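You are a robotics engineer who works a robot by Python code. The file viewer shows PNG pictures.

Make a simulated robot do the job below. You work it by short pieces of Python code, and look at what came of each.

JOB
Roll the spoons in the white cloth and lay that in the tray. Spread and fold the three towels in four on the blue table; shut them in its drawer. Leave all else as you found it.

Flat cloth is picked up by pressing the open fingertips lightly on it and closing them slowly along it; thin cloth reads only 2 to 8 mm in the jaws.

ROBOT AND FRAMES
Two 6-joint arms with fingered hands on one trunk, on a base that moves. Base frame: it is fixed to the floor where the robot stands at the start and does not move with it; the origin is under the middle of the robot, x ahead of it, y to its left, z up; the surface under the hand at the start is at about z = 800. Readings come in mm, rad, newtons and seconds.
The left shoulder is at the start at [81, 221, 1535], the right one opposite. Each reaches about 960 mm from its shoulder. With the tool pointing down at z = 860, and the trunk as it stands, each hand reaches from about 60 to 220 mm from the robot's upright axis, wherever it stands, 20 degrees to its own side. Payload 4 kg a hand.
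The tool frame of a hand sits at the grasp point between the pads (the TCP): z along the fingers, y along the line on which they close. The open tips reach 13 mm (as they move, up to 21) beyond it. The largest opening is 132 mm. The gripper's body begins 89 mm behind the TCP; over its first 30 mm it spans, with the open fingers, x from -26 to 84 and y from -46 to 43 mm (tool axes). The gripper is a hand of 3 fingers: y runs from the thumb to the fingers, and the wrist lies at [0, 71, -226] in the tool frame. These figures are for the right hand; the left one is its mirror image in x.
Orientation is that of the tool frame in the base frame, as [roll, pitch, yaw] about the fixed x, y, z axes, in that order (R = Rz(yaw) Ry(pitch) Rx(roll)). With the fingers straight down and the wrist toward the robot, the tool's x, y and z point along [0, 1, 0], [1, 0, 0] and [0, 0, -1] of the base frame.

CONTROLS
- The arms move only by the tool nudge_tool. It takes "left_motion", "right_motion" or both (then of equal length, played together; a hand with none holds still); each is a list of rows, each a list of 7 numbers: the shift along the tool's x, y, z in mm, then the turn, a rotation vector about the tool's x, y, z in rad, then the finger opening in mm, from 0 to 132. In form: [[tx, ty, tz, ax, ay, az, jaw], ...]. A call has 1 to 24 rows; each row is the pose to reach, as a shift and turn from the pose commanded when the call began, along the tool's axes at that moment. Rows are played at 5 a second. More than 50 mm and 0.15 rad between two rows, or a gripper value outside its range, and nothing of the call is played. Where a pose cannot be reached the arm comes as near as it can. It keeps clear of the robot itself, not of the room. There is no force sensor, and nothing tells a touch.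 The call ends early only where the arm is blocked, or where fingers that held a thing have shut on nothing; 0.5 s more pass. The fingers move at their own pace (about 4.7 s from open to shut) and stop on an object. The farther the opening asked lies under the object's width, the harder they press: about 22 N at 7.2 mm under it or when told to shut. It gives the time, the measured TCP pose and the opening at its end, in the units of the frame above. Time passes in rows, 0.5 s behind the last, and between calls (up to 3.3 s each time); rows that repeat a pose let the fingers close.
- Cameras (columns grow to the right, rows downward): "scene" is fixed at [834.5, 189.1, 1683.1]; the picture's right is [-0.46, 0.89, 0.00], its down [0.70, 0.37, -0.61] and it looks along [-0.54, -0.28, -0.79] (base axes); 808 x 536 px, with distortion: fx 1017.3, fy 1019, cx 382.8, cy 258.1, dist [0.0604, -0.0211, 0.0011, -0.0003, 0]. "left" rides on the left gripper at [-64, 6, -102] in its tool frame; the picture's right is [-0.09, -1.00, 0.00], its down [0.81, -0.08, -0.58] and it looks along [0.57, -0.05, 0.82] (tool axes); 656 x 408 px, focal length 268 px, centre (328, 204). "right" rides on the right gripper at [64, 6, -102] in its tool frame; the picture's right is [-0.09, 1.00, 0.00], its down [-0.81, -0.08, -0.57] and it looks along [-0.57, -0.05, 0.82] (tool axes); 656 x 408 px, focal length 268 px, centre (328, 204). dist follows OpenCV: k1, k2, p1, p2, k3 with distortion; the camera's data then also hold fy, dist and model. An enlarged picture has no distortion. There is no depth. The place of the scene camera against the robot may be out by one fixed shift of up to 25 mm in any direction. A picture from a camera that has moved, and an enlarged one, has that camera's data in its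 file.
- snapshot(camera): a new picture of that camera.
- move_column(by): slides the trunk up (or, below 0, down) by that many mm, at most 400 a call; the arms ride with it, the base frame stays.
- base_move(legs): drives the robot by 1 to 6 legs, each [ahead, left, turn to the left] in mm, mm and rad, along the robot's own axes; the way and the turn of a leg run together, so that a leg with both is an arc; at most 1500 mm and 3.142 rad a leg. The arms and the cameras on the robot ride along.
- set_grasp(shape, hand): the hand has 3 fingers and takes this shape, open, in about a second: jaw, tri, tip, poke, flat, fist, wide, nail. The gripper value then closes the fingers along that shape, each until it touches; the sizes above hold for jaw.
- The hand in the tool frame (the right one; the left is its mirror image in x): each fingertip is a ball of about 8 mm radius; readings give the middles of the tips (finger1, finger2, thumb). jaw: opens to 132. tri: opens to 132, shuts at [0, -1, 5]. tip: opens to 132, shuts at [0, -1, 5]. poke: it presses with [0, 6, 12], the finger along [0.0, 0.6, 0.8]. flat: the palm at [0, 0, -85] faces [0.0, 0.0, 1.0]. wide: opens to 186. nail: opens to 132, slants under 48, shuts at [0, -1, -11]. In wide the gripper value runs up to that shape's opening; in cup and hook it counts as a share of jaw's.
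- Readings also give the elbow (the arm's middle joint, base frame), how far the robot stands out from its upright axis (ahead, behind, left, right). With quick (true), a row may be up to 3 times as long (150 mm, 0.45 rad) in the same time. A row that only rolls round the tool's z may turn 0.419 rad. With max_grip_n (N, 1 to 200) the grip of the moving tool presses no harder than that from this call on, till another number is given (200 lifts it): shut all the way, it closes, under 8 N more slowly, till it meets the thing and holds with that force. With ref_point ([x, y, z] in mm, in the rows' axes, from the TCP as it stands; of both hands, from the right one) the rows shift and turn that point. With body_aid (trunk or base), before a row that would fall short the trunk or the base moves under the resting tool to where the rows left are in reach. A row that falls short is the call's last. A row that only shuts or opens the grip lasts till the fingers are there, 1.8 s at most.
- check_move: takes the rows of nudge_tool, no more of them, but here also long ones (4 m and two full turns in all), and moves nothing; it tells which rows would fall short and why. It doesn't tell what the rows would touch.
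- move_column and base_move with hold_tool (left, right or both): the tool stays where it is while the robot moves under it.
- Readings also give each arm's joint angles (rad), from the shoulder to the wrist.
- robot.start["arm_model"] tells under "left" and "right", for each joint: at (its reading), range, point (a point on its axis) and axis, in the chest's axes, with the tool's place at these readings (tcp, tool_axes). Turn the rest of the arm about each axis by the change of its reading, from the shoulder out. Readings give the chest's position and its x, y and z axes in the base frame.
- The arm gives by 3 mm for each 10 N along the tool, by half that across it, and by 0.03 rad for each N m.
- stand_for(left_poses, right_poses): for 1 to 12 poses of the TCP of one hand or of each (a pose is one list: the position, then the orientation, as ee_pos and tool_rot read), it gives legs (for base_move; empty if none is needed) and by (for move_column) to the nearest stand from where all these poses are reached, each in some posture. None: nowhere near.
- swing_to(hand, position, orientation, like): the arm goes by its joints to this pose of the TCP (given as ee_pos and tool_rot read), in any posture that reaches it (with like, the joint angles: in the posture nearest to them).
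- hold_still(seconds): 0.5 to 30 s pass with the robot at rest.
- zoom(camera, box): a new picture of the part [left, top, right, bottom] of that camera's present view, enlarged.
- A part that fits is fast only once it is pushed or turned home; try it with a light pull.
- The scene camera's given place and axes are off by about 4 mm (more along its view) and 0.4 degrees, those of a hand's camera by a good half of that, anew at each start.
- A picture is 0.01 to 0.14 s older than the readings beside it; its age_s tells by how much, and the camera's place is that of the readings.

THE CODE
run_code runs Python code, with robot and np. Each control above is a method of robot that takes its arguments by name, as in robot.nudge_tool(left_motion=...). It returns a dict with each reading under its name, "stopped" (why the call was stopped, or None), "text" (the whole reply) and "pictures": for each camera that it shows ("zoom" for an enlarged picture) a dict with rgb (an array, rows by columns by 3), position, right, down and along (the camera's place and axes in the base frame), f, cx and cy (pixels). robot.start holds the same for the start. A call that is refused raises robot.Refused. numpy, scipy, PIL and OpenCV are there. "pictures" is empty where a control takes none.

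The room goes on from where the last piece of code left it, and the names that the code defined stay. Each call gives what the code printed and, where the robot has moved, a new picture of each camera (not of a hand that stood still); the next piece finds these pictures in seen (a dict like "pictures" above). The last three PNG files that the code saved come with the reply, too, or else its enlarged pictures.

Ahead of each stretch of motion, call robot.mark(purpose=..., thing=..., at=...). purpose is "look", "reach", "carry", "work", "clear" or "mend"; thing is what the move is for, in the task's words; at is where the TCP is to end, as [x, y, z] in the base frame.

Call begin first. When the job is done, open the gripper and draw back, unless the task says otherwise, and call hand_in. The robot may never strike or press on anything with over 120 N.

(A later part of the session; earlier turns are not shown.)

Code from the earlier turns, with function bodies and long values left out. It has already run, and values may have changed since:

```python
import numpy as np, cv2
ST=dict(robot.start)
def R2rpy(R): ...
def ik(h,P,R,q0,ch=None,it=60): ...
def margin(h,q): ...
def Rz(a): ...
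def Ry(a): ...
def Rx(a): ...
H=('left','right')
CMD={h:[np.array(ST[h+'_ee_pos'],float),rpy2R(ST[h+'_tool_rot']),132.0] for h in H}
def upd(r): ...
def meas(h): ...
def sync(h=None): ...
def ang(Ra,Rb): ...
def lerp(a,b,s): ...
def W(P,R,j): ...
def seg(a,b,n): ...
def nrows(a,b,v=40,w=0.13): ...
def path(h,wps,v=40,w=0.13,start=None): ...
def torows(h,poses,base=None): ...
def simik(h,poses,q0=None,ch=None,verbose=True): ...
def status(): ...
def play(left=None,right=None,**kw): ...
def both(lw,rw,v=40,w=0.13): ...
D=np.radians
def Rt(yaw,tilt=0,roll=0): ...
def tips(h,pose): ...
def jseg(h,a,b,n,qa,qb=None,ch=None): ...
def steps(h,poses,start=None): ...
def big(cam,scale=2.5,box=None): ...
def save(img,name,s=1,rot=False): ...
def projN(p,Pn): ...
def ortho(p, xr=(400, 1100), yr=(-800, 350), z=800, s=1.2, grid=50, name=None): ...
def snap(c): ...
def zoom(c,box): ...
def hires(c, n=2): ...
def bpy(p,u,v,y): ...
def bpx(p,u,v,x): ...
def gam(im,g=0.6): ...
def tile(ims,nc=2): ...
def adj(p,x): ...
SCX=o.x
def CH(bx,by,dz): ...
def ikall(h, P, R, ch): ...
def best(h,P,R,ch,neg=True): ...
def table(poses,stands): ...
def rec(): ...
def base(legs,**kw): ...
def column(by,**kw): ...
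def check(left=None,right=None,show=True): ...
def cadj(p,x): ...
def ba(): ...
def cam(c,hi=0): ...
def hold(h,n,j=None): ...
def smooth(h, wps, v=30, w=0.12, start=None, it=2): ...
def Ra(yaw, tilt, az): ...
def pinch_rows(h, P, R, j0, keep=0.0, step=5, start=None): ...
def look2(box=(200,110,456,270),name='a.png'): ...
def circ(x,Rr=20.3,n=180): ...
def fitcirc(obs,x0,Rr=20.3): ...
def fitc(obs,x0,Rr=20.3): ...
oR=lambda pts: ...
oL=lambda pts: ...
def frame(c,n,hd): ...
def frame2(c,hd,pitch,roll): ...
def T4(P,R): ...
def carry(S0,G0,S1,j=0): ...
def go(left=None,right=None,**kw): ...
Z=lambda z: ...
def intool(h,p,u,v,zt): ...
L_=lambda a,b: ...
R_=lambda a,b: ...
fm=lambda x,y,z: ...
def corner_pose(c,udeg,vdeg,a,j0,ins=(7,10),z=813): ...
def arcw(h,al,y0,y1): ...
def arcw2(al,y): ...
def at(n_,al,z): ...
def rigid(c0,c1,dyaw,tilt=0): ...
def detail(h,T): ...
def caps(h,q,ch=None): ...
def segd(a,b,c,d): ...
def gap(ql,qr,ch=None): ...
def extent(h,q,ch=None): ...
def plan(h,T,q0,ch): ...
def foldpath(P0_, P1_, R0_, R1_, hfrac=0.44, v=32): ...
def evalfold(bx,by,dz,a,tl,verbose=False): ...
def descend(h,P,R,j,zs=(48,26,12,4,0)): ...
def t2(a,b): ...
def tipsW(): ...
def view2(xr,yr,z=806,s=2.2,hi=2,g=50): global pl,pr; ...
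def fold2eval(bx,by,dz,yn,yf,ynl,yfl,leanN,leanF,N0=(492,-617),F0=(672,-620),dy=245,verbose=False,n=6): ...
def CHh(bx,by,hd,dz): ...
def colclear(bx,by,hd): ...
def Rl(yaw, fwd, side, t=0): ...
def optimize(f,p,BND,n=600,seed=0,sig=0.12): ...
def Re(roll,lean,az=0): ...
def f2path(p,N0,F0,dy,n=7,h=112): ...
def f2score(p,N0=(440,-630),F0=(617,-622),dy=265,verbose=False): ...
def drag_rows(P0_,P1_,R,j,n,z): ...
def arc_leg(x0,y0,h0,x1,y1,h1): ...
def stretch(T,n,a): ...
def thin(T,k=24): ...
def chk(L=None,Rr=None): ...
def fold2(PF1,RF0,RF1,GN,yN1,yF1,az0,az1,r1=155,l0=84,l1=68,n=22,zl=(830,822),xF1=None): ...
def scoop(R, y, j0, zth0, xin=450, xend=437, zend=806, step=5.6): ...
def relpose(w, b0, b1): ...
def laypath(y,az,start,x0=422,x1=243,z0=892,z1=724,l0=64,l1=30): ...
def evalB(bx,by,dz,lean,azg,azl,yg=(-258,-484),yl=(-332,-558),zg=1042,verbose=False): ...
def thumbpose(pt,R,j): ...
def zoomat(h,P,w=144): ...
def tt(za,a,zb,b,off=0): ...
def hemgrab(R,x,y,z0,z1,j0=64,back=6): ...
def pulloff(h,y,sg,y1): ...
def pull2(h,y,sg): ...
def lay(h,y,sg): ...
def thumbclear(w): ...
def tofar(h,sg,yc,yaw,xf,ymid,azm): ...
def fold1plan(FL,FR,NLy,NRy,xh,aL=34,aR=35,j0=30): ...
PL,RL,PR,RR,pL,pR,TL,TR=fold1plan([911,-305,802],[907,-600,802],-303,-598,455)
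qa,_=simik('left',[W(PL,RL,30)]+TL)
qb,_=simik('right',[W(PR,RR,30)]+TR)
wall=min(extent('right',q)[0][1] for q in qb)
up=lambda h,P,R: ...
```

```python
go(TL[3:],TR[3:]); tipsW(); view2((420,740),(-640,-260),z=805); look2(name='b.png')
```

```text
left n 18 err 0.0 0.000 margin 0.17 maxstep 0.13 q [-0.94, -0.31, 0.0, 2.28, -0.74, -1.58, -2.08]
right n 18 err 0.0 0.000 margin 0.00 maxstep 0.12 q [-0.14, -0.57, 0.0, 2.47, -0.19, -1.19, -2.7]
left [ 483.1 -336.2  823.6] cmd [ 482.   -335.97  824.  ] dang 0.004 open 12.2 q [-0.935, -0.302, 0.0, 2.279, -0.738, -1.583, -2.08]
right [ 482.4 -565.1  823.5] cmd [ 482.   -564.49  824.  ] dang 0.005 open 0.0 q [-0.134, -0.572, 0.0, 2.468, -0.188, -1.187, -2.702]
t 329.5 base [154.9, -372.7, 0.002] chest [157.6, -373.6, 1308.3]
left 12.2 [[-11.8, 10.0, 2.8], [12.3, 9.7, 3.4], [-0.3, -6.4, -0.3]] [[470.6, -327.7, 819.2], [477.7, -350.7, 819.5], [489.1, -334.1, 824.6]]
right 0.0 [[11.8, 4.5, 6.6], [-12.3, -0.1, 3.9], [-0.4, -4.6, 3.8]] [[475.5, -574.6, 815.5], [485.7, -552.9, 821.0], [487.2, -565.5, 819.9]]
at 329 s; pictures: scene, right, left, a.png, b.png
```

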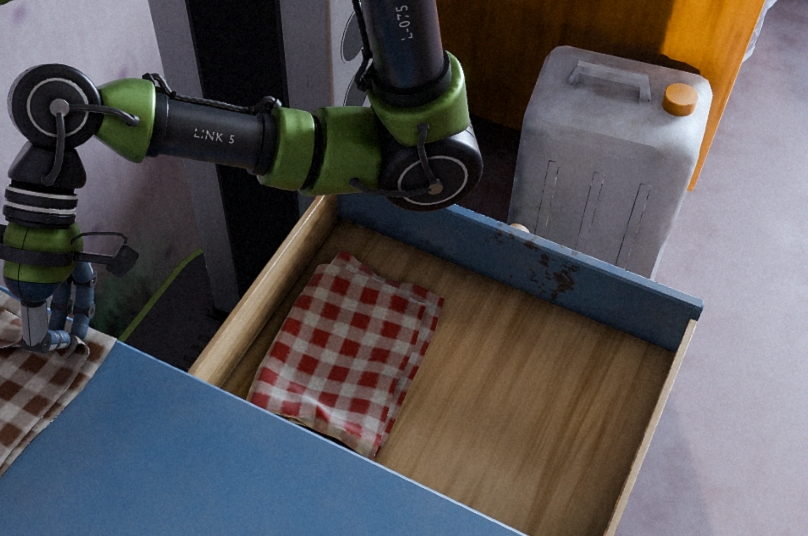

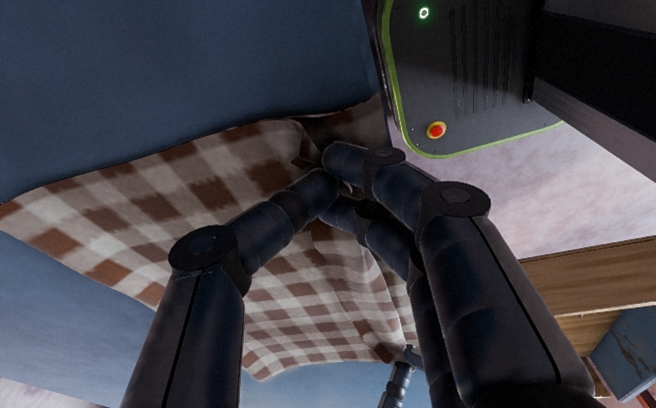

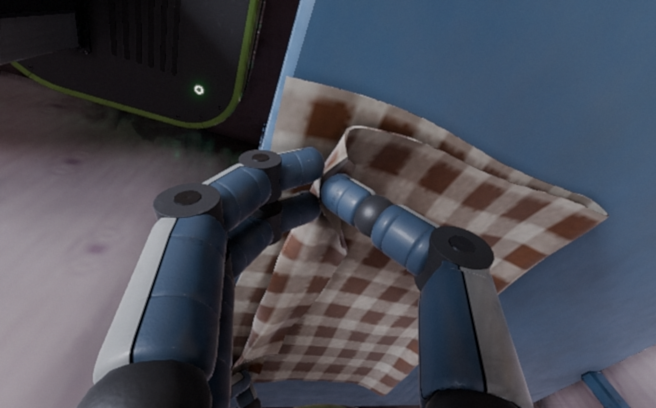

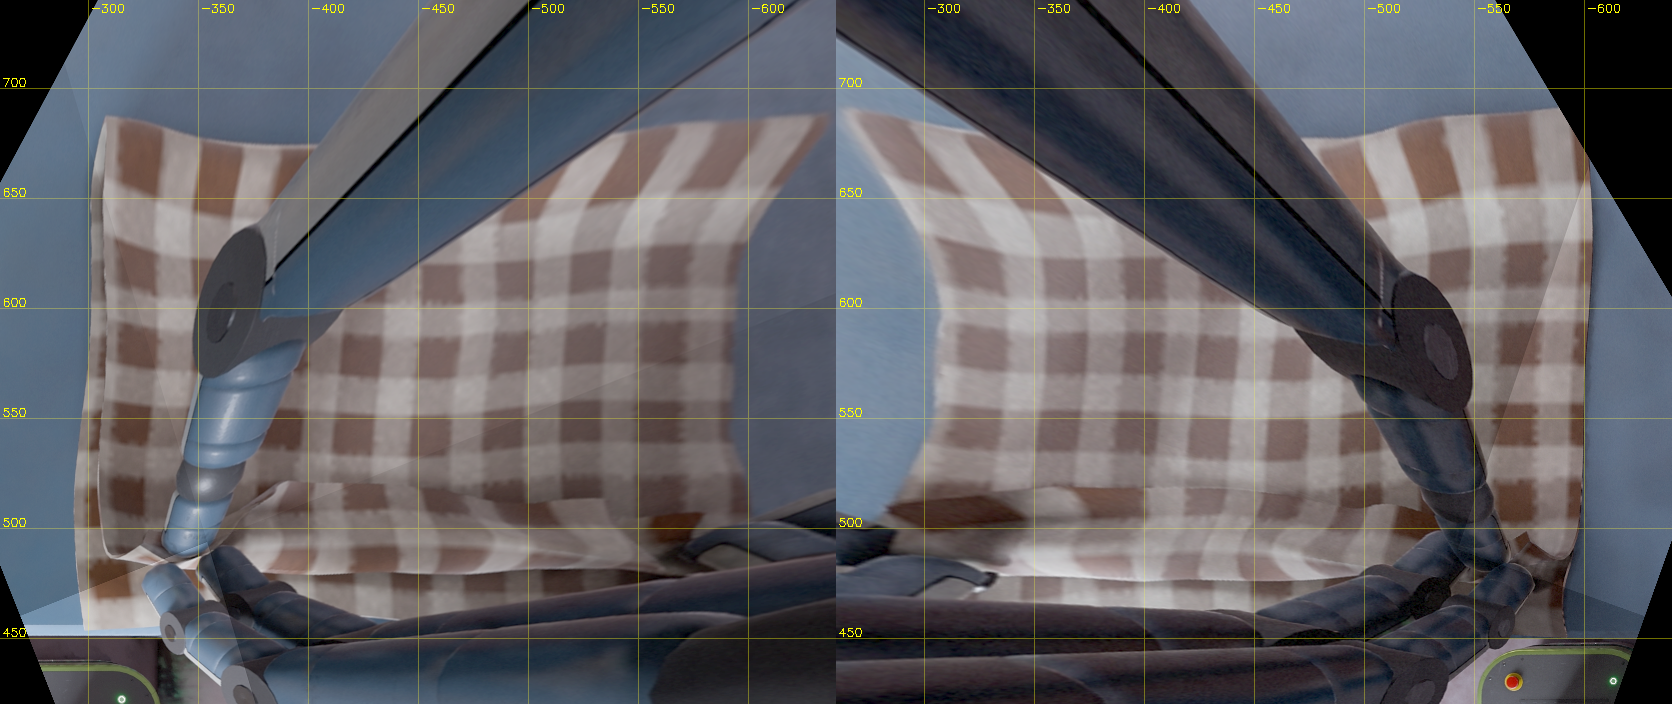

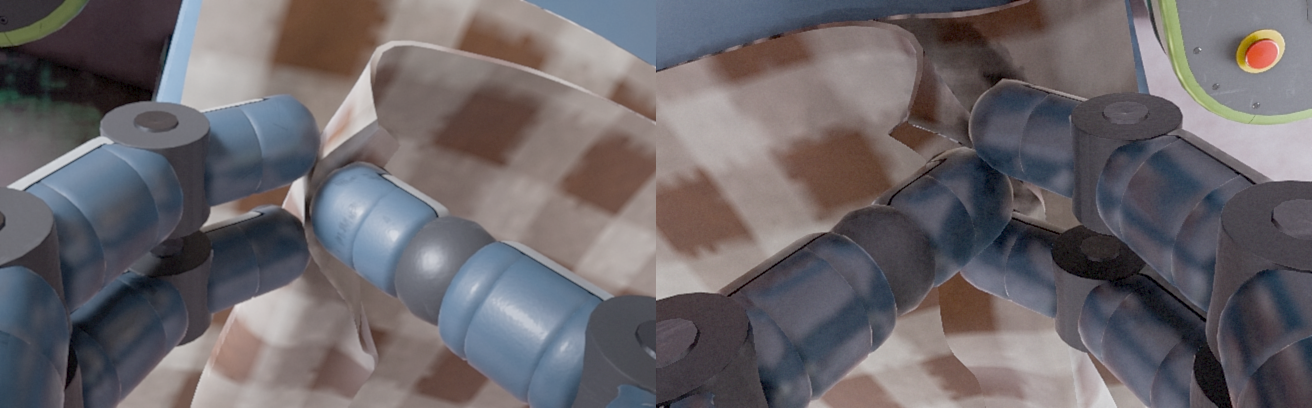

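```python
def release_hop(h,yaw,ypress,x=552):
    P,R,_=CMD[h]; Rp=Ra(yaw,1.5,yaw); Rm=lerp(W(P,R,0),W(P,Rp,0),0.5)[1]
    return [W(P+[0,0,-3],R,0),W(P+[0,0,-4],R,10),W(P+[0,0,-4],R,18),W(P+[0,0,-2],R,26),W(P+[2,0,16],R,30),W([(P[0]+x)/2,(P[1]+ypress)/2,850],Rm,30),W([x-6,ypress,838],Rp,30),W([x,ypress,821],Rp,30),W([x,ypress,814.3],Rp,30)]
A=release_hop('left',-166,-337); B=release_hop('right',166,-564)
print(min(extent('right',q)[0][1] for q in simik('right',B)[0]))
robot.mark(purpose='work',thing='brown towel, draw hem over the table edge',at=[500,-564,815])
go(A,B)
base([[-51,0,0]])
for h in H: CMD[h][2]=30
tipsW(); view2((400,700),(-640,-260),z=804); zs=adj(zoom('scene',[40,280,202,388]),SCX); save(gam(zs['rgb']),'b.png',0.8)
```

```text
right n 9 err 0.0 0.000 margin 0.06 maxstep 0.15 q [-0.17, -0.29, 0.0, 2.27, -0.26, -1.37, -2.75]
-690.4053534920761
left n 9 err 0.0 0.000 margin 0.25 maxstep 0.16 q [-0.67, -0.1, 0.0, 2.11, -0.51, -1.55, -2.34]
right n 9 err 0.0 0.000 margin 0.06 maxstep 0.15 q [-0.17, -0.29, 0.0, 2.27, -0.26, -1.37, -2.75]
left [ 553.4 -337.7  815.4] cmd [ 552.  -337.   814.3] dang 0.003 open 31.0 q [-0.674, -0.106, 0.0, 2.115, -0.515, -1.557, -2.34]
right [ 553.7 -565.2  815.9] cmd [ 552.  -564.   814.3] dang 0.005 open 30.4 q [-0.171, -0.295, 0.0, 2.285, -0.265, -1.365, -2.752]
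t 332.1 base [154.9, -372.7, 0.002] chest [157.5, -373.5, 1308.6]
base None [103.6, -374.5, 0.006]
left 30.2 [[-12.3, 23.3, 4.8], [12.3, 21.9, 4.5], [0.0, -24.6, 4.4]] [[476.5, -332.2, 811.2], [483.9, -355.7, 811.6], [525.9, -332.4, 810.5]]
right 30.2 [[12.1, 22.8, 4.7], [-11.7, 23.3, 5.2], [-0.4, -24.0, 4.6]] [[477.2, -571.2, 811.9], [482.4, -547.9, 811.4], [525.6, -570.2, 811.0]]
at 336 s; pictures: scene, right, left, a.png, b.png
```

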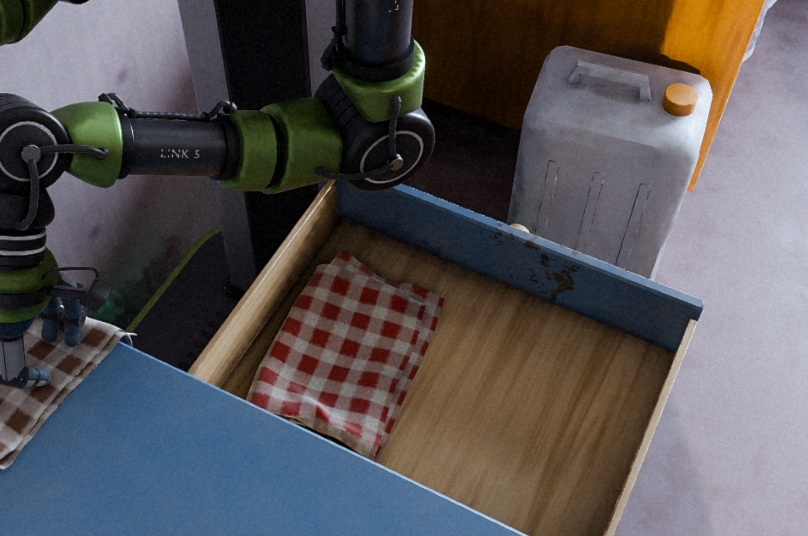

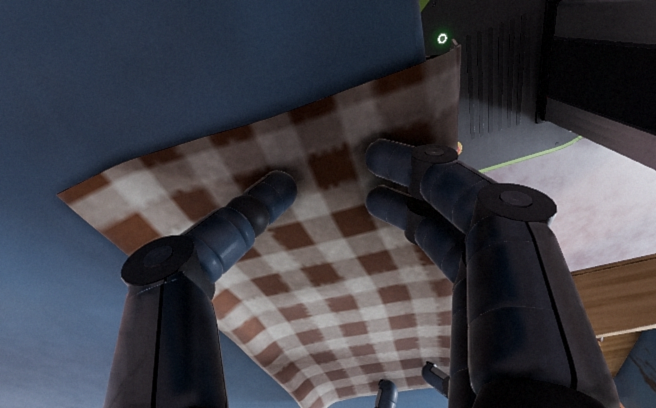

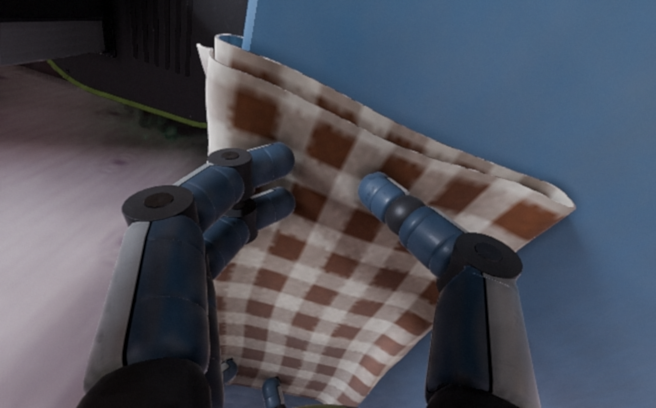

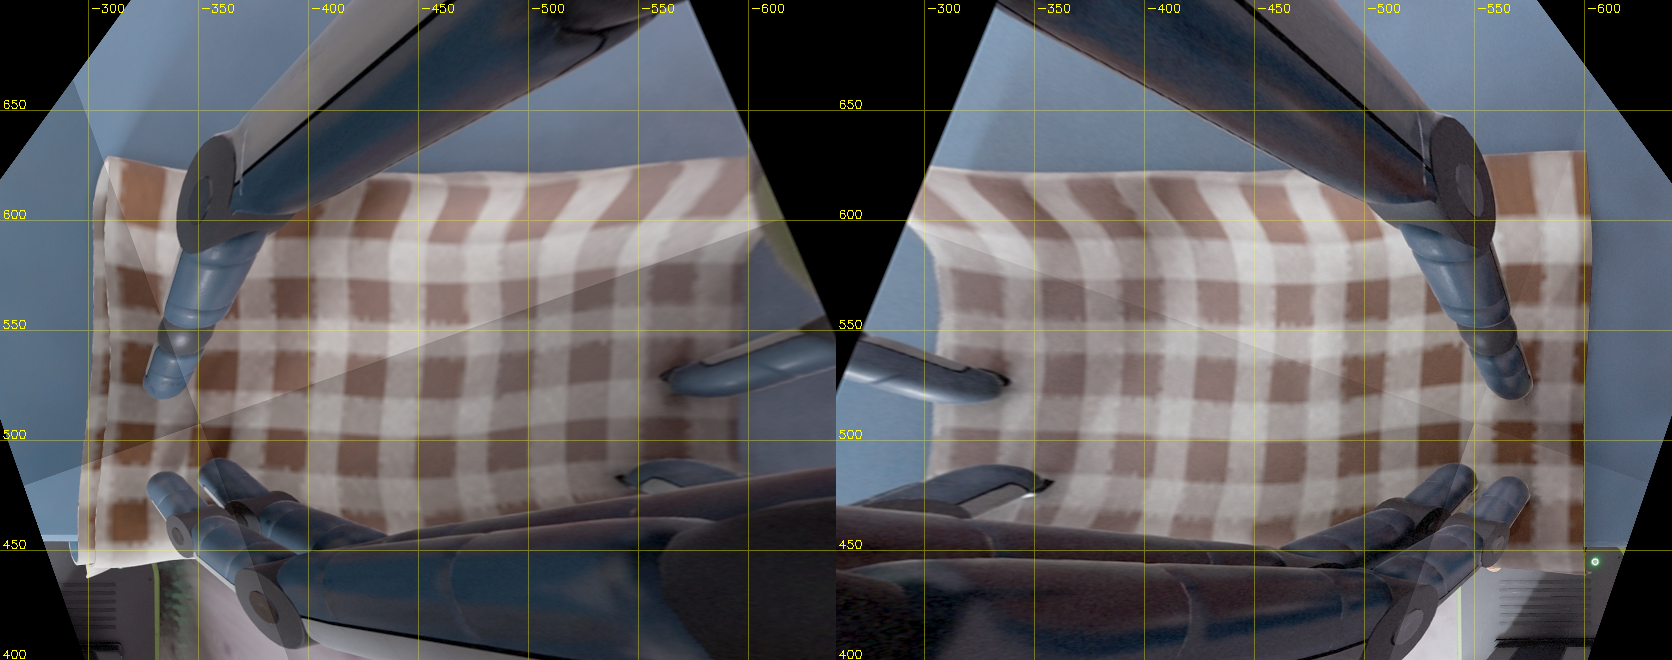

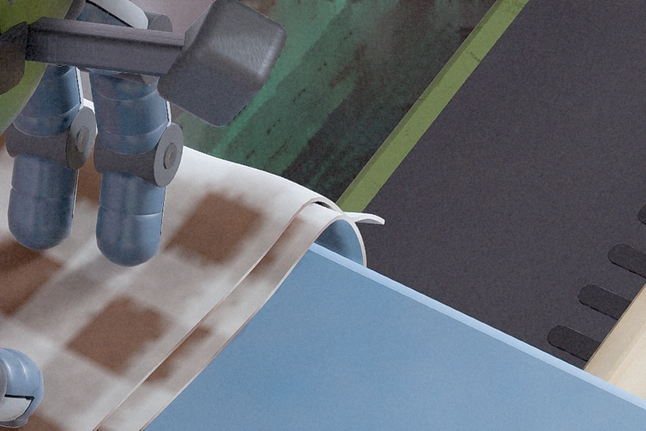

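```python
robot.mark(purpose='reach',thing='brown towel, right edge',at=[436,-580,795])
go(*[[W(CMD[h][0]+[0,0,dz],CMD[h][1],30) for dz in (14,32)] for h in H])
b0=ST['robot x, y, heading']; print(colclear(48,-224,-14))
base([arc_leg(*b0,46,-224,D(-14))])
for h in H: CMD[h][2]=30
status()
zr=zoomat('right',[440,-590,770],170); zl=zoomat('left',[440,-590,770],130)
save(tile([gam(zl['rgb']),gam(zr['rgb'])],2),'a.png',1.2)
```

```text
left n 2 err 0.0 0.000 margin 0.37 maxstep 0.05 q [-0.67, -0.07, 0.0, 2.17, -0.51, -1.64, -2.39]
right n 2 err 0.0 0.000 margin 0.22 maxstep 0.06 q [-0.17, -0.25, 0.0, 2.35, -0.26, -1.47, -2.78]
left [ 502.1 -338.4  847.3] cmd [ 502.2 -338.4  847.5] dang 0.003 open 29.4 q [-0.674, -0.072, 0.0, 2.183, -0.515, -1.648, -2.389]
right [ 502.8 -564.8  847.9] cmd [ 502.3 -564.9  848.1] dang 0.000 open 29.8 q [-0.175, -0.26, 0.0, 2.358, -0.262, -1.468, -2.779]
t 337.0 base [103.6, -374.5, 0.006] chest [106.9, -374.0, 1308.2]
70.46204413819778
base None [50.9, -222.4, -0.246]
left [ 441.1 -285.8  847.4] cmd [ 441.1 -285.8  847.4] dang 0.000 open 29.4 q [-0.675, -0.072, 0.0, 2.182, -0.517, -1.648, -2.389]
right [ 385.2 -505.   848.1] cmd [ 385.2 -505.   848.1] dang 0.000 open 29.8 q [-0.175, -0.26, 0.0, 2.358, -0.262, -1.468, -2.779]
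t 338.9 base [50.9, -222.4, -0.246] chest [49.4, -221.3, 1308.3]
at 339 s; pictures: scene, right, left, a.png
```

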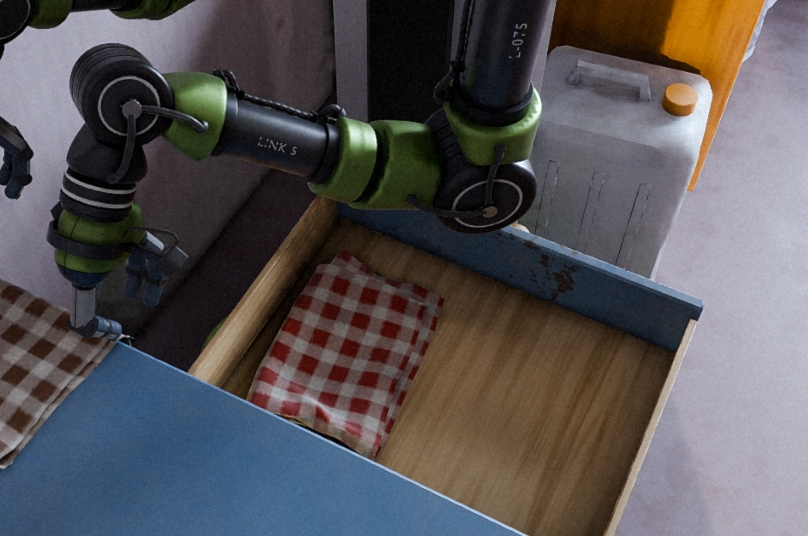

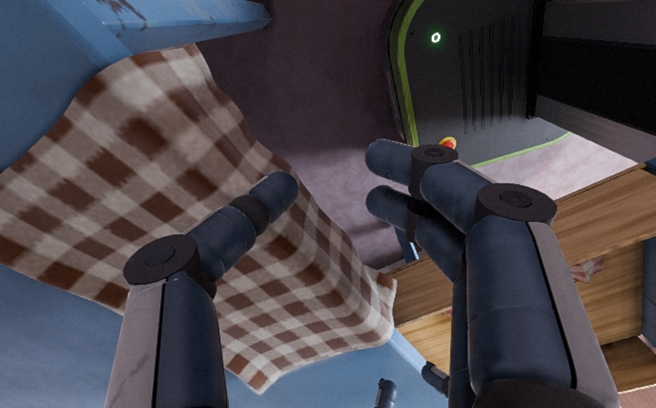

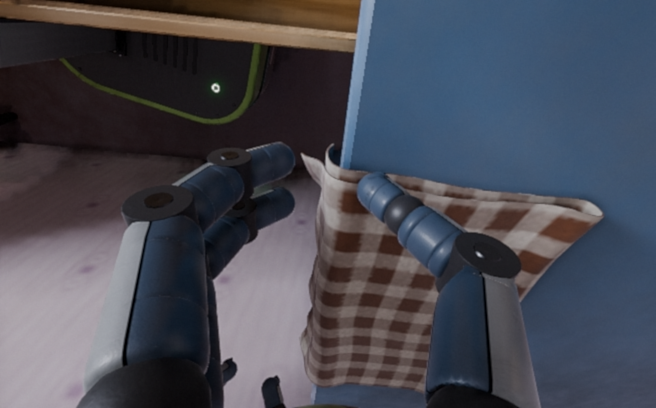

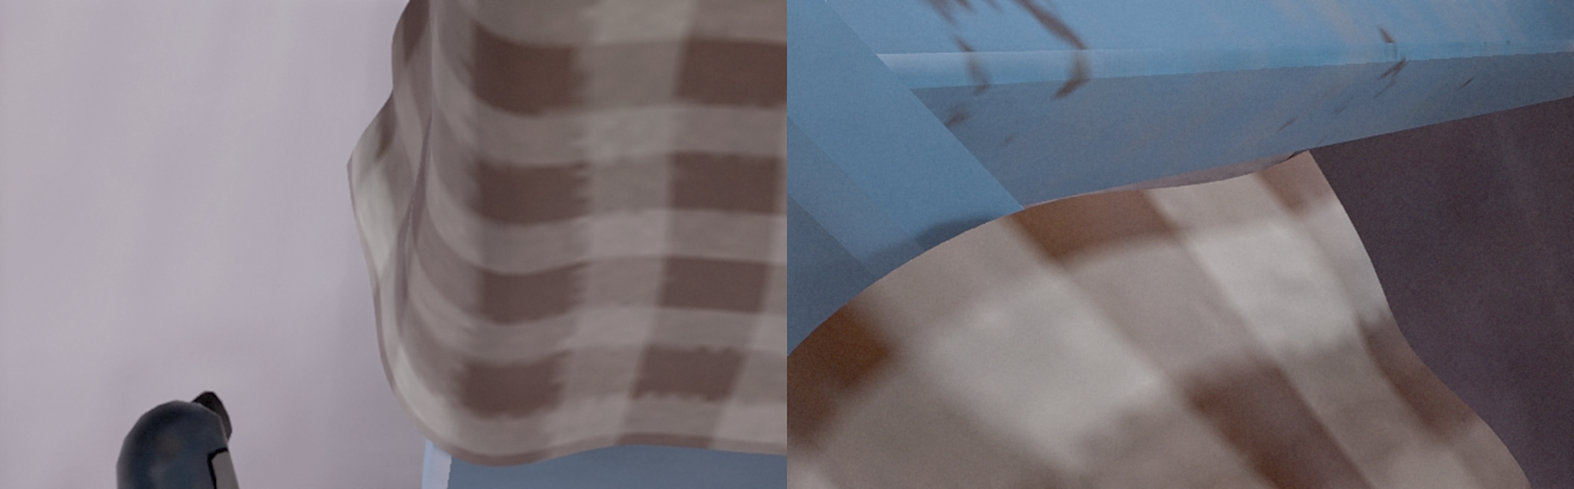

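```python
s=1.2; print('tip',t2((348,163),(1309,151)))
AZ=-24; RN=Re(0,84,AZ); yN=-580
preN=np.array([438,yN,783.])-RN[:,2]*[1,1,0]*58
Rp=smooth('right',[W([360,-540,832],Re(76,38,-18),60),W(preN,RN,90)],v=30,w=0.147)
yf=155; RF=Ra(yf,3,yf); n=len(Rp); print(n)
Lp=smooth('left',[W([510,-400,895],Ra(170,0,0),34),W([598,-570,884],RF,38)],v=35,w=0.1); Lp=stretch(Lp,n,CMD['left'])
qa,_=simik('left',Lp); qb,_=simik('right',Rp); print(min(gap(a,b)[0] for a,b in zip(qa,qb)),min(extent('right',q)[0][1] for q in qb),min(thumbclear(w) for w in Rp)); chk(Lp,Rp)
robot.mark(purpose='reach',thing='brown towel, right edge corners',at=preN.tolist())
go(Lp,Rp)
pl=cam('left',2); pr=cam('right',2)
save(tile([gam(ortho(pl,(530,710),(-660,-480),808,3.5,20)),gam(pr['rgb'])[0:630,300:1100]]),'a.png')
```

```text
tip (array([ 426.39, -591.79,  750.9 ]), [np.float64(0.628915699334226), np.float64(0.6289156993342024)])
23
left n 23 err 0.0 0.000 margin 0.36 maxstep 0.10 q [-0.71, 0.79, 0.0, 1.0, -0.32, -1.23, -2.6]
right n 23 err 0.0 0.000 margin 0.17 maxstep 0.19 q [-0.13, -0.68, 0.0, 2.02, -0.36, -0.62, 0.52]
55.32206504288385 -593.9303646691922 56.14463231848424
every row is in reach
left n 23 err 0.0 0.000 margin 0.36 maxstep 0.10 q [-0.71, 0.79, 0.0, 1.0, -0.32, -1.23, -2.6]
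right n 23 err 0.0 0.000 margin 0.17 maxstep 0.19 q [-0.13, -0.68, 0.0, 2.02, -0.36, -0.62, 0.52]
left [ 597.6 -570.8  883.8] cmd [ 598. -570.  884.] dang 0.004 open 35.7 q [-0.712, 0.784, 0.0, 1.028, -0.319, -1.25, -2.608]
right [ 385.2 -557.7  782.3] cmd [ 385.3  -556.54  783.  ] dang 0.005 open 90.6 q [-0.124, -0.689, 0.0, 2.021, -0.353, -0.618, 0.506]
t 344.8 base [50.9, -222.3, -0.246] chest [49.8, -223.7, 1308.3]
at 345 s; pictures: scene, right, left, a.png
```

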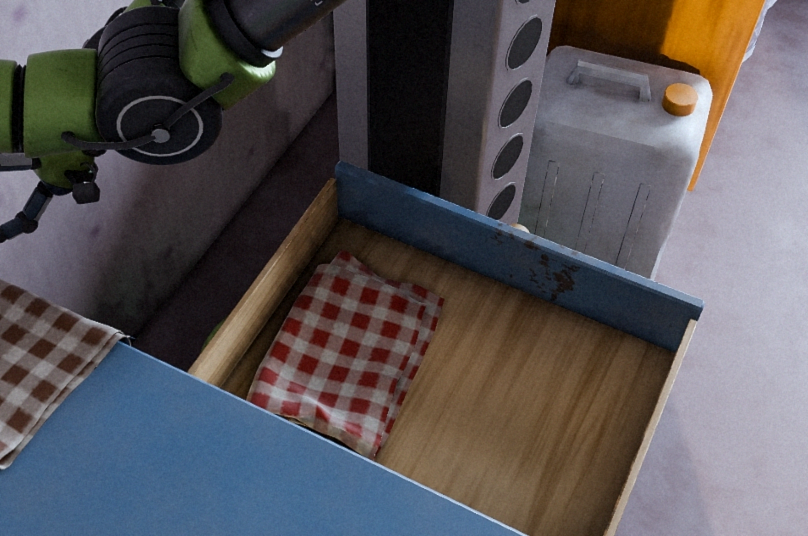

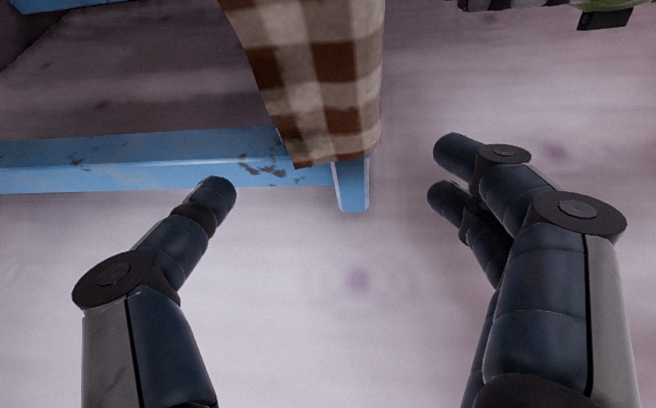

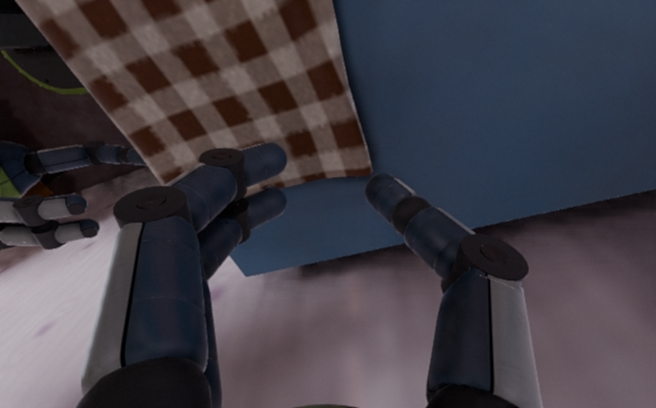

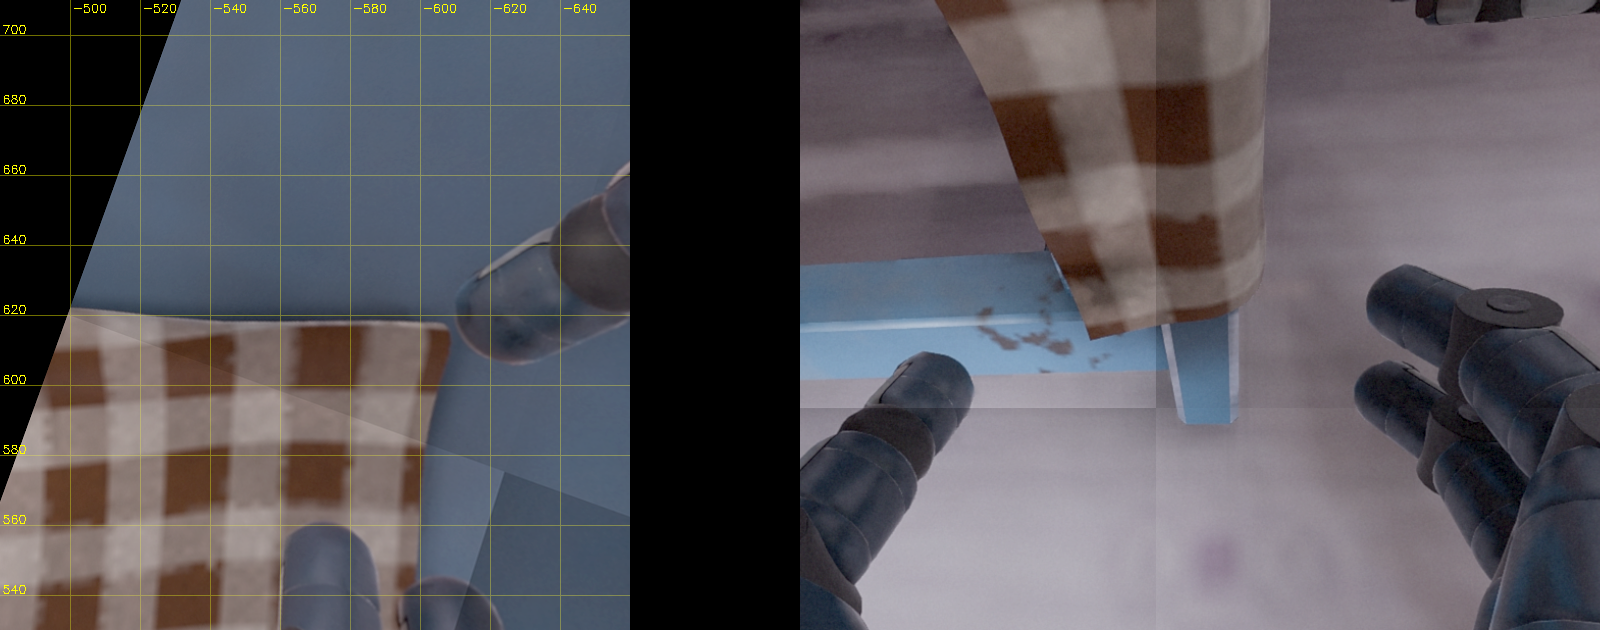

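```python
yv=np.array([np.cos(D(yf)),np.sin(D(yf)),0]); PF=np.array([627,-585,813.5])+yv*27.5
S=scoop(RN,-577,90,733,xin=456,xend=437,zend=807)
Rr=path('right',[S[0]],v=22)+S[1:]
L=descend('left',PF,RF,38,zs=(56,40,26,14,6,2,0))+pinch_rows('left',PF,RF,38,keep=-1,step=3.4)
n=max(len(L),len(Rr)); print(len(L),len(Rr),[round(thumbclear(w)) for w in Rr])
L+=[L[-1]]*(n-len(L)); Rr+=[Rr[-1]]*(n-len(Rr))
robot.mark(purpose='reach',thing='brown towel, right edge corners',at=S[-1][0].tolist())
go(L,Rr,max_grip_n=22); look2(box=(170,100,490,300)); tipsW()
```

```text
19 22 [42, 24, 6, 5, 5, 5, 5, 5, 7, -6, -2, 3, 4, 5, 6, 6, 6, 6, 6, 6, 6, 6]
left n 22 err 0.0 0.000 margin 0.41 maxstep 0.05 q [-0.72, 0.74, 0.0, 0.9, -0.35, -1.09, -2.54]
right n 22 err 0.0 0.000 margin 0.52 maxstep 0.05 q [-0.05, -0.56, 0.0, 2.04, -0.23, -0.73, 0.34]
left [ 585.1 -566.   814.1] cmd [ 585.76 -565.77  813.5 ] dang 0.004 open 7.6 q [-0.724, 0.728, 0.0, 0.927, -0.347, -1.105, -2.539]
right [ 434.  -577.9  806.8] cmd [ 434.18 -577.    807.  ] dang 0.007 open 8.4 q [-0.038, -0.572, 0.0, 2.047, -0.215, -0.73, 0.312]
t 350.5 base [50.9, -222.3, -0.246] chest [49.9, -223.7, 1308.3]
left 7.6 [[-12.2, 7.3, 2.8], [11.9, 9.5, 3.8], [-0.3, -5.4, 0.5]] [[583.5, -551.8, 811.7], [571.3, -572.7, 810.8], [590.1, -568.0, 813.3]]
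right 8.4 [[12.4, 8.1, 3.7], [-12.0, 8.7, 2.2], [-0.1, -7.8, 2.1]] [[443.1, -568.4, 814.5], [432.0, -590.2, 815.2], [435.1, -578.5, 798.8]]
at 351 s; pictures: scene, right, left, a.png
```

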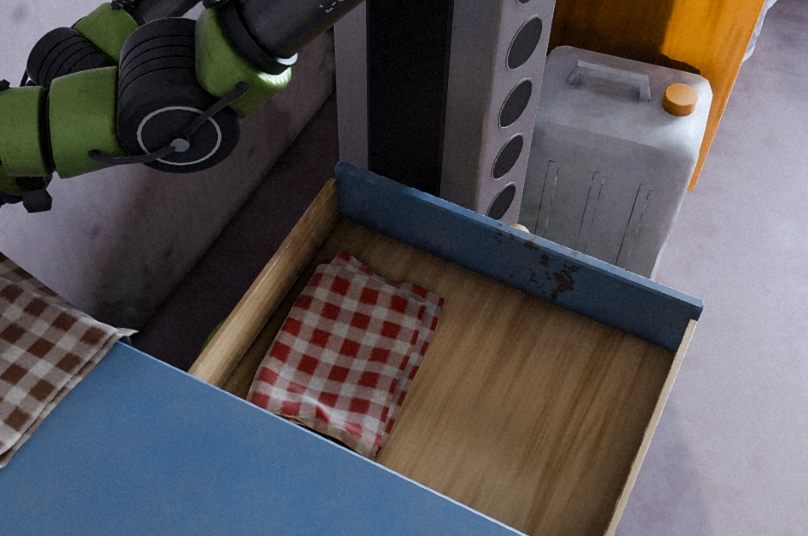

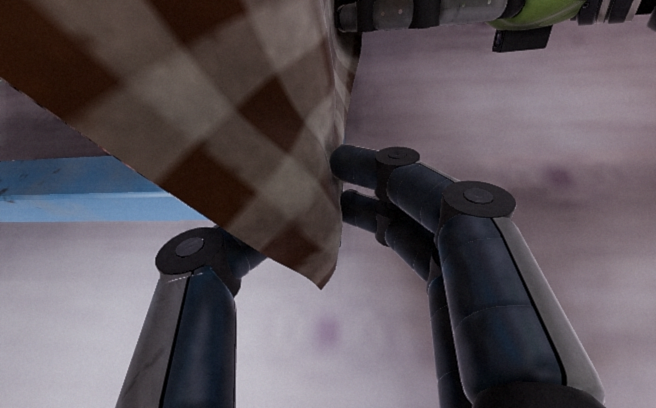

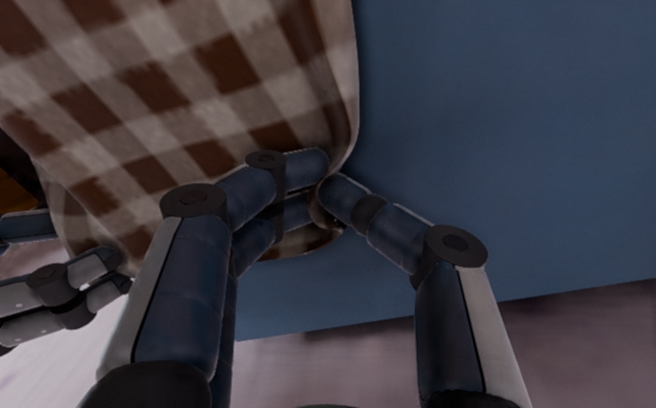

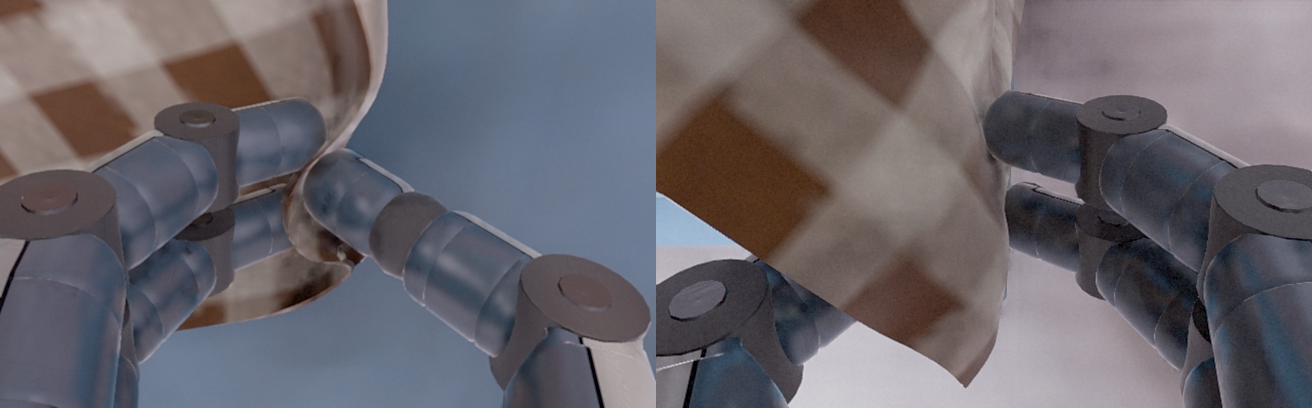

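```python
GN1=CMD['right'][0].copy(); PF1=CMD['left'][0].copy()
A,B=fold2(PF1,RF,Rl(175,0,56),GN1,-331,-346,AZ,18,r1=157,l1=69,n=23,zl=(839,820),xF1=586)
for i,(a,b) in enumerate(zip(A,B)): b[0][0]=432; a[0][0]=585.8-min(1,(i+1)/3)*5+(4*(i-18)/4 if i>18 else 0)
qa,wa=simik('left',A); qb,wb=simik('right',B); print([round(gap(a,b)[0]) for a,b in zip(qa,qb)][::3],[round(extent('left',q)[0][2]) for q in qa][-5:],extent('right',qb[-1])[:2]); chk(A,B)
robot.mark(purpose='work',thing='brown towel, second fold',at=B[-1][0].tolist())
go(A,B); tipsW()
zs=adj(zoom('scene',[0,240,303,441]),SCX); save(tile([gam(zs['rgb']),gam(zoom('left',[0,0,500,311])['rgb'])]),'a.png')
```

```text
left n 23 err 0.0 0.000 margin 0.28 maxstep 0.10 q [-0.12, -0.06, 0.0, 1.82, 0.64, -0.73, -2.72]
right n 23 err 0.0 0.000 margin 0.26 maxstep 0.19 q [-0.79, -0.56, 0.0, 1.85, -2.4, -0.74, -0.36]
[77, 71, 69, 68, 70, 69, 65, 65] [866, 856, 846, 835, 822] (array([-137.31, -613.14,  765.47]), array([ 451.22, -302.68, 1353.24]))
every row is in reach
left n 23 err 0.0 0.000 margin 0.28 maxstep 0.10 q [-0.12, -0.06, 0.0, 1.82, 0.64, -0.73, -2.72]
right n 23 err 0.0 0.000 margin 0.26 maxstep 0.19 q [-0.79, -0.56, 0.0, 1.85, -2.4, -0.74, -0.36]
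left [ 583.3 -344.7  838.5] cmd [ 584.8 -346.   839. ] dang 0.003 open 6.5 q [-0.117, -0.065, 0.0, 1.829, 0.641, -0.73, -2.724]
right [ 433.4 -331.   819.8] cmd [ 432. -331.  820.] dang 0.008 open 6.8 q [-0.794, -0.559, 0.0, 1.852, -2.403, -0.749, -0.36]
t 355.7 base [50.9, -222.3, -0.246] chest [49.5, -222.3, 1308.3]
left 6.5 [[-11.7, 7.5, 3.0], [12.3, 10.0, 4.1], [0.0, -2.5, 0.4]] [[576.9, -340.3, 826.6], [572.2, -354.4, 845.7], [585.8, -345.2, 838.5]]
right 6.8 [[12.3, 5.8, 3.7], [-11.3, 7.0, 2.4], [-0.1, -7.8, 2.1]] [[436.0, -339.7, 809.1], [430.8, -318.1, 816.9], [438.6, -332.4, 825.8]]
at 356 s; pictures: scene, right, left, a.png
```

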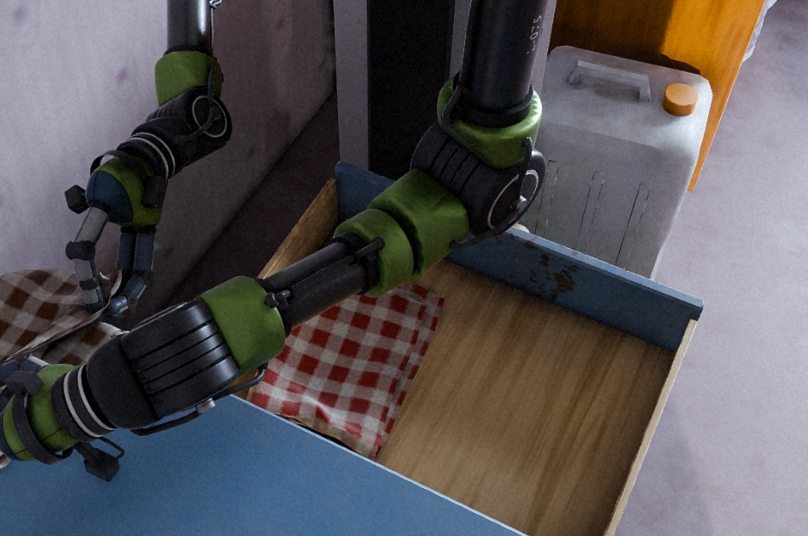

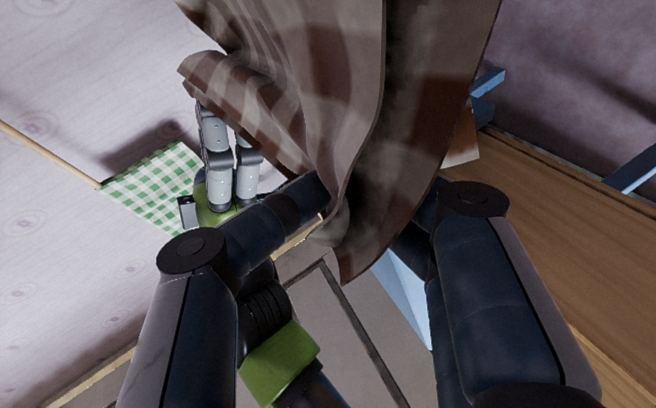

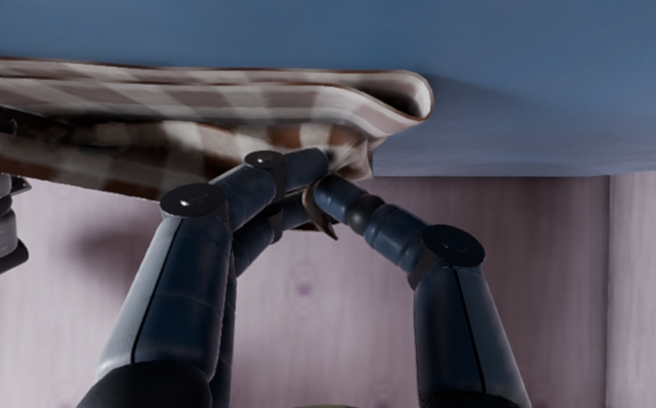

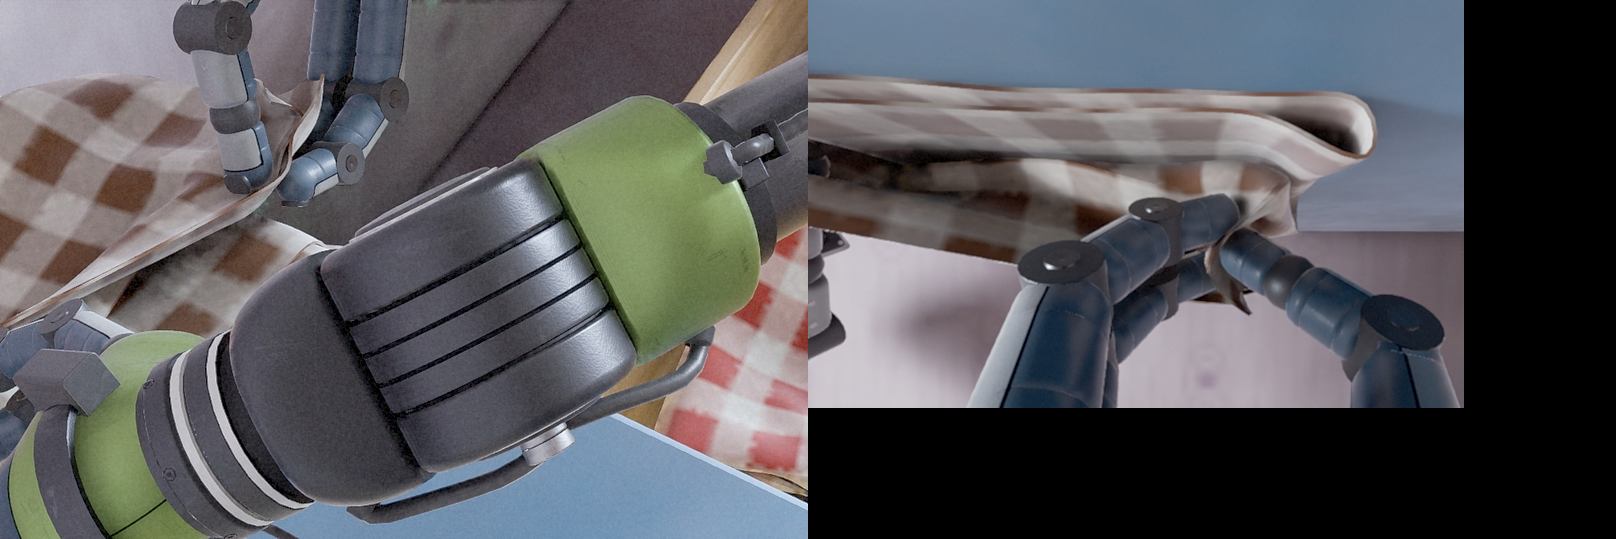

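```python
R55=Rl(175,0,56)
T=[W([587,-340,838],R55,0),W([588,-337,837],R55,14),W([588,-336,837],R55,28),W([588,-334,838],R55,38)]
T+=smooth('left',[W([588,-312,870],Rl(176,0,45),44),W([586,-335,910],Rl(178,0,18),44),W([584,-345,915],Rl(180,0,0),44)],v=30,w=0.13,start=T[-1])
robot.mark(purpose='clear',thing='brown towel',at=T[-1][0].tolist())
go(T,None)
pl=cam('left',2); ps=cam('scene',2)
save(tile([gam(ortho(pl,(380,700),(-520,-240),812,2.4,20)),gam(ortho(ps,(380,700),(-520,-240),812,2.4,20))]),'a.png')
```

```text
left n 13 err 0.0 0.000 margin 0.24 maxstep 0.16 q [-0.51, 0.35, 0.0, 1.85, -0.46, -1.65, -2.55]
left [ 583.4 -345.6  915.9] cmd [ 584. -345.  915.] dang 0.006 open 41.8 q [-0.52, 0.342, 0.0, 1.869, -0.468, -1.653, -2.552]
right [ 431.3 -331.8  820.3] cmd [ 432. -331.  820.] dang 0.002 open 5.9 q [-0.801, -0.565, 0.0, 1.855, -2.396, -0.754, -0.361]
t 359.0 base [50.9, -222.3, -0.246] chest [49.9, -223.6, 1308.3]
at 359 s; pictures: scene, left, a.png
```

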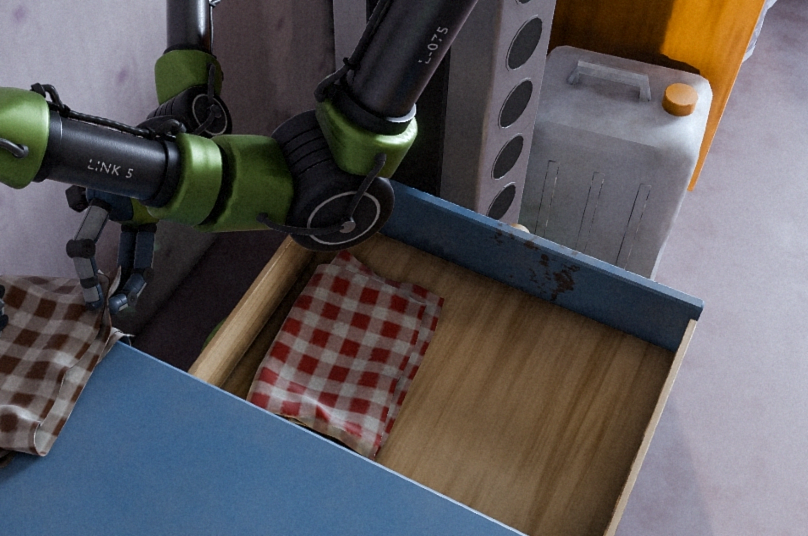

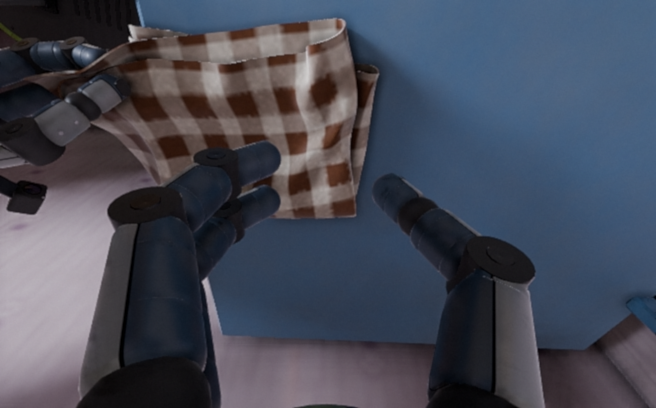

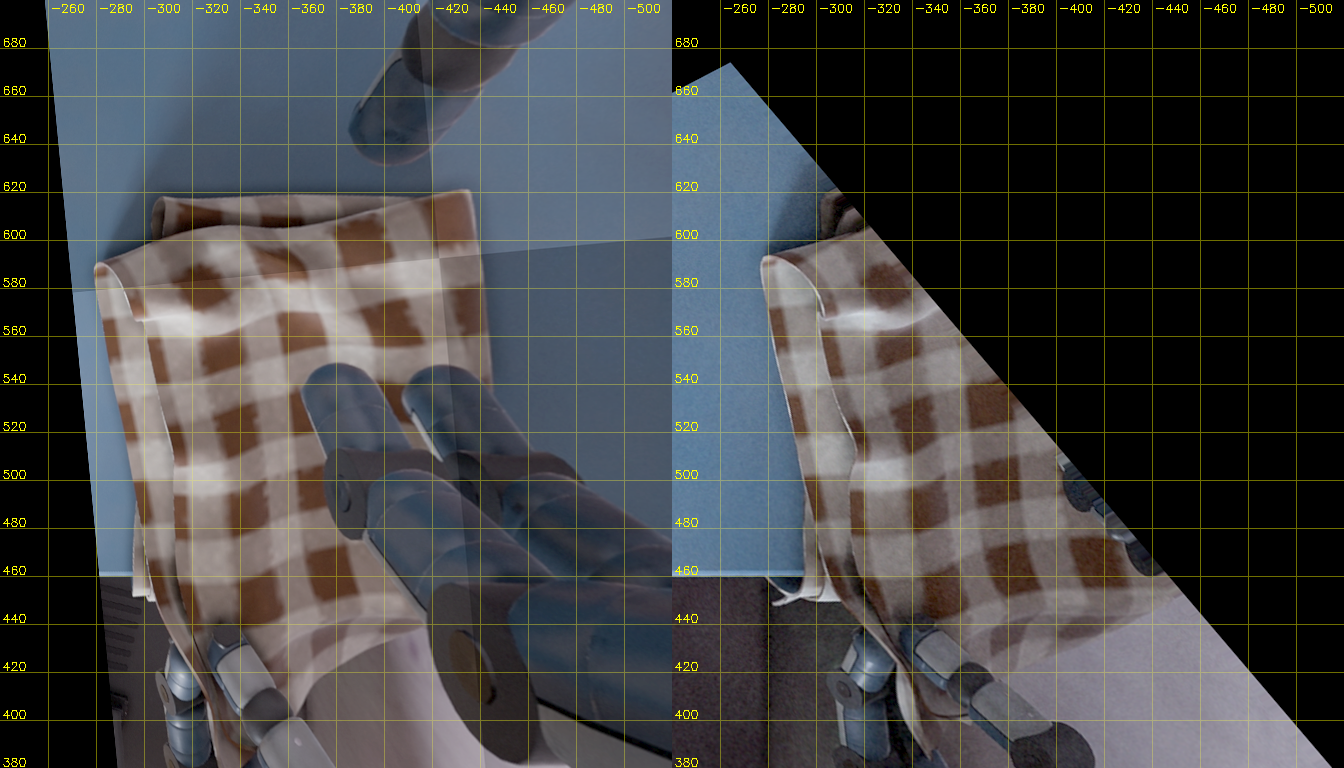

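```python
RT=Re(0,84,5); yT=-372
T=[W([433,-329,816],Re(159,70,18),0),W([432,-328,813],Re(160,70,18),12),W([427,-328,812],Re(160,70,18),26),W([411,-332,814],Re(157,70,18),40),W([390,-339,816],Re(151,70,18),54)]
T+=path('right',[W([370,-356,814],Re(80,76,12),75),W([374,yT,788],RT,96)],v=30,w=0.149,start=T[-1]); print(len(T))
qb,_=simik('right',T); print([round(extent('right',q)[1][1]) for q in qb][::3]); chk(None,T)
robot.mark(purpose='clear',thing='brown towel',at=[374,yT,788])
go(None,T)
pl=cam('left',2); pr1=cam('right'); ps=cam('scene',2)
save(tile([gam(ortho(pl,(380,700),(-520,-240),812,2.4,20)),gam(ortho(ps,(380,700),(-520,-240),812,2.4,20))]),'a.png')
zs=adj(zoom('scene',[0,260,202,394]),SCX); save(tile([gam(zs['rgb']),gam(zoom('right',[130,0,530,250])['rgb'])]),'b.png')
```

```text
24
right n 24 err 0.0 0.000 margin 0.38 maxstep 0.16 q [-0.89, -0.71, 0.0, 2.04, -0.58, -0.73, 0.87]
[-302, -304, -298, -290, -283, -289, -302, -297]
every row is in reach
right n 24 err 0.0 0.000 margin 0.38 maxstep 0.16 q [-0.89, -0.71, 0.0, 2.04, -0.58, -0.73, 0.87]
left [ 583.5 -345.3  915.3] cmd [ 584. -345.  915.] dang 0.004 open 41.8 q [-0.518, 0.342, 0.0, 1.868, -0.466, -1.651, -2.55]
right [ 373.8 -372.5  788.7] cmd [ 374. -372.  788.] dang 0.004 open 95.2 q [-0.895, -0.716, 0.0, 2.047, -0.583, -0.735, 0.878]
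t 364.3 base [50.9, -222.3, -0.246] chest [49.6, -223.2, 1308.3]
at 364 s; pictures: scene, right, a.png, b.png
```

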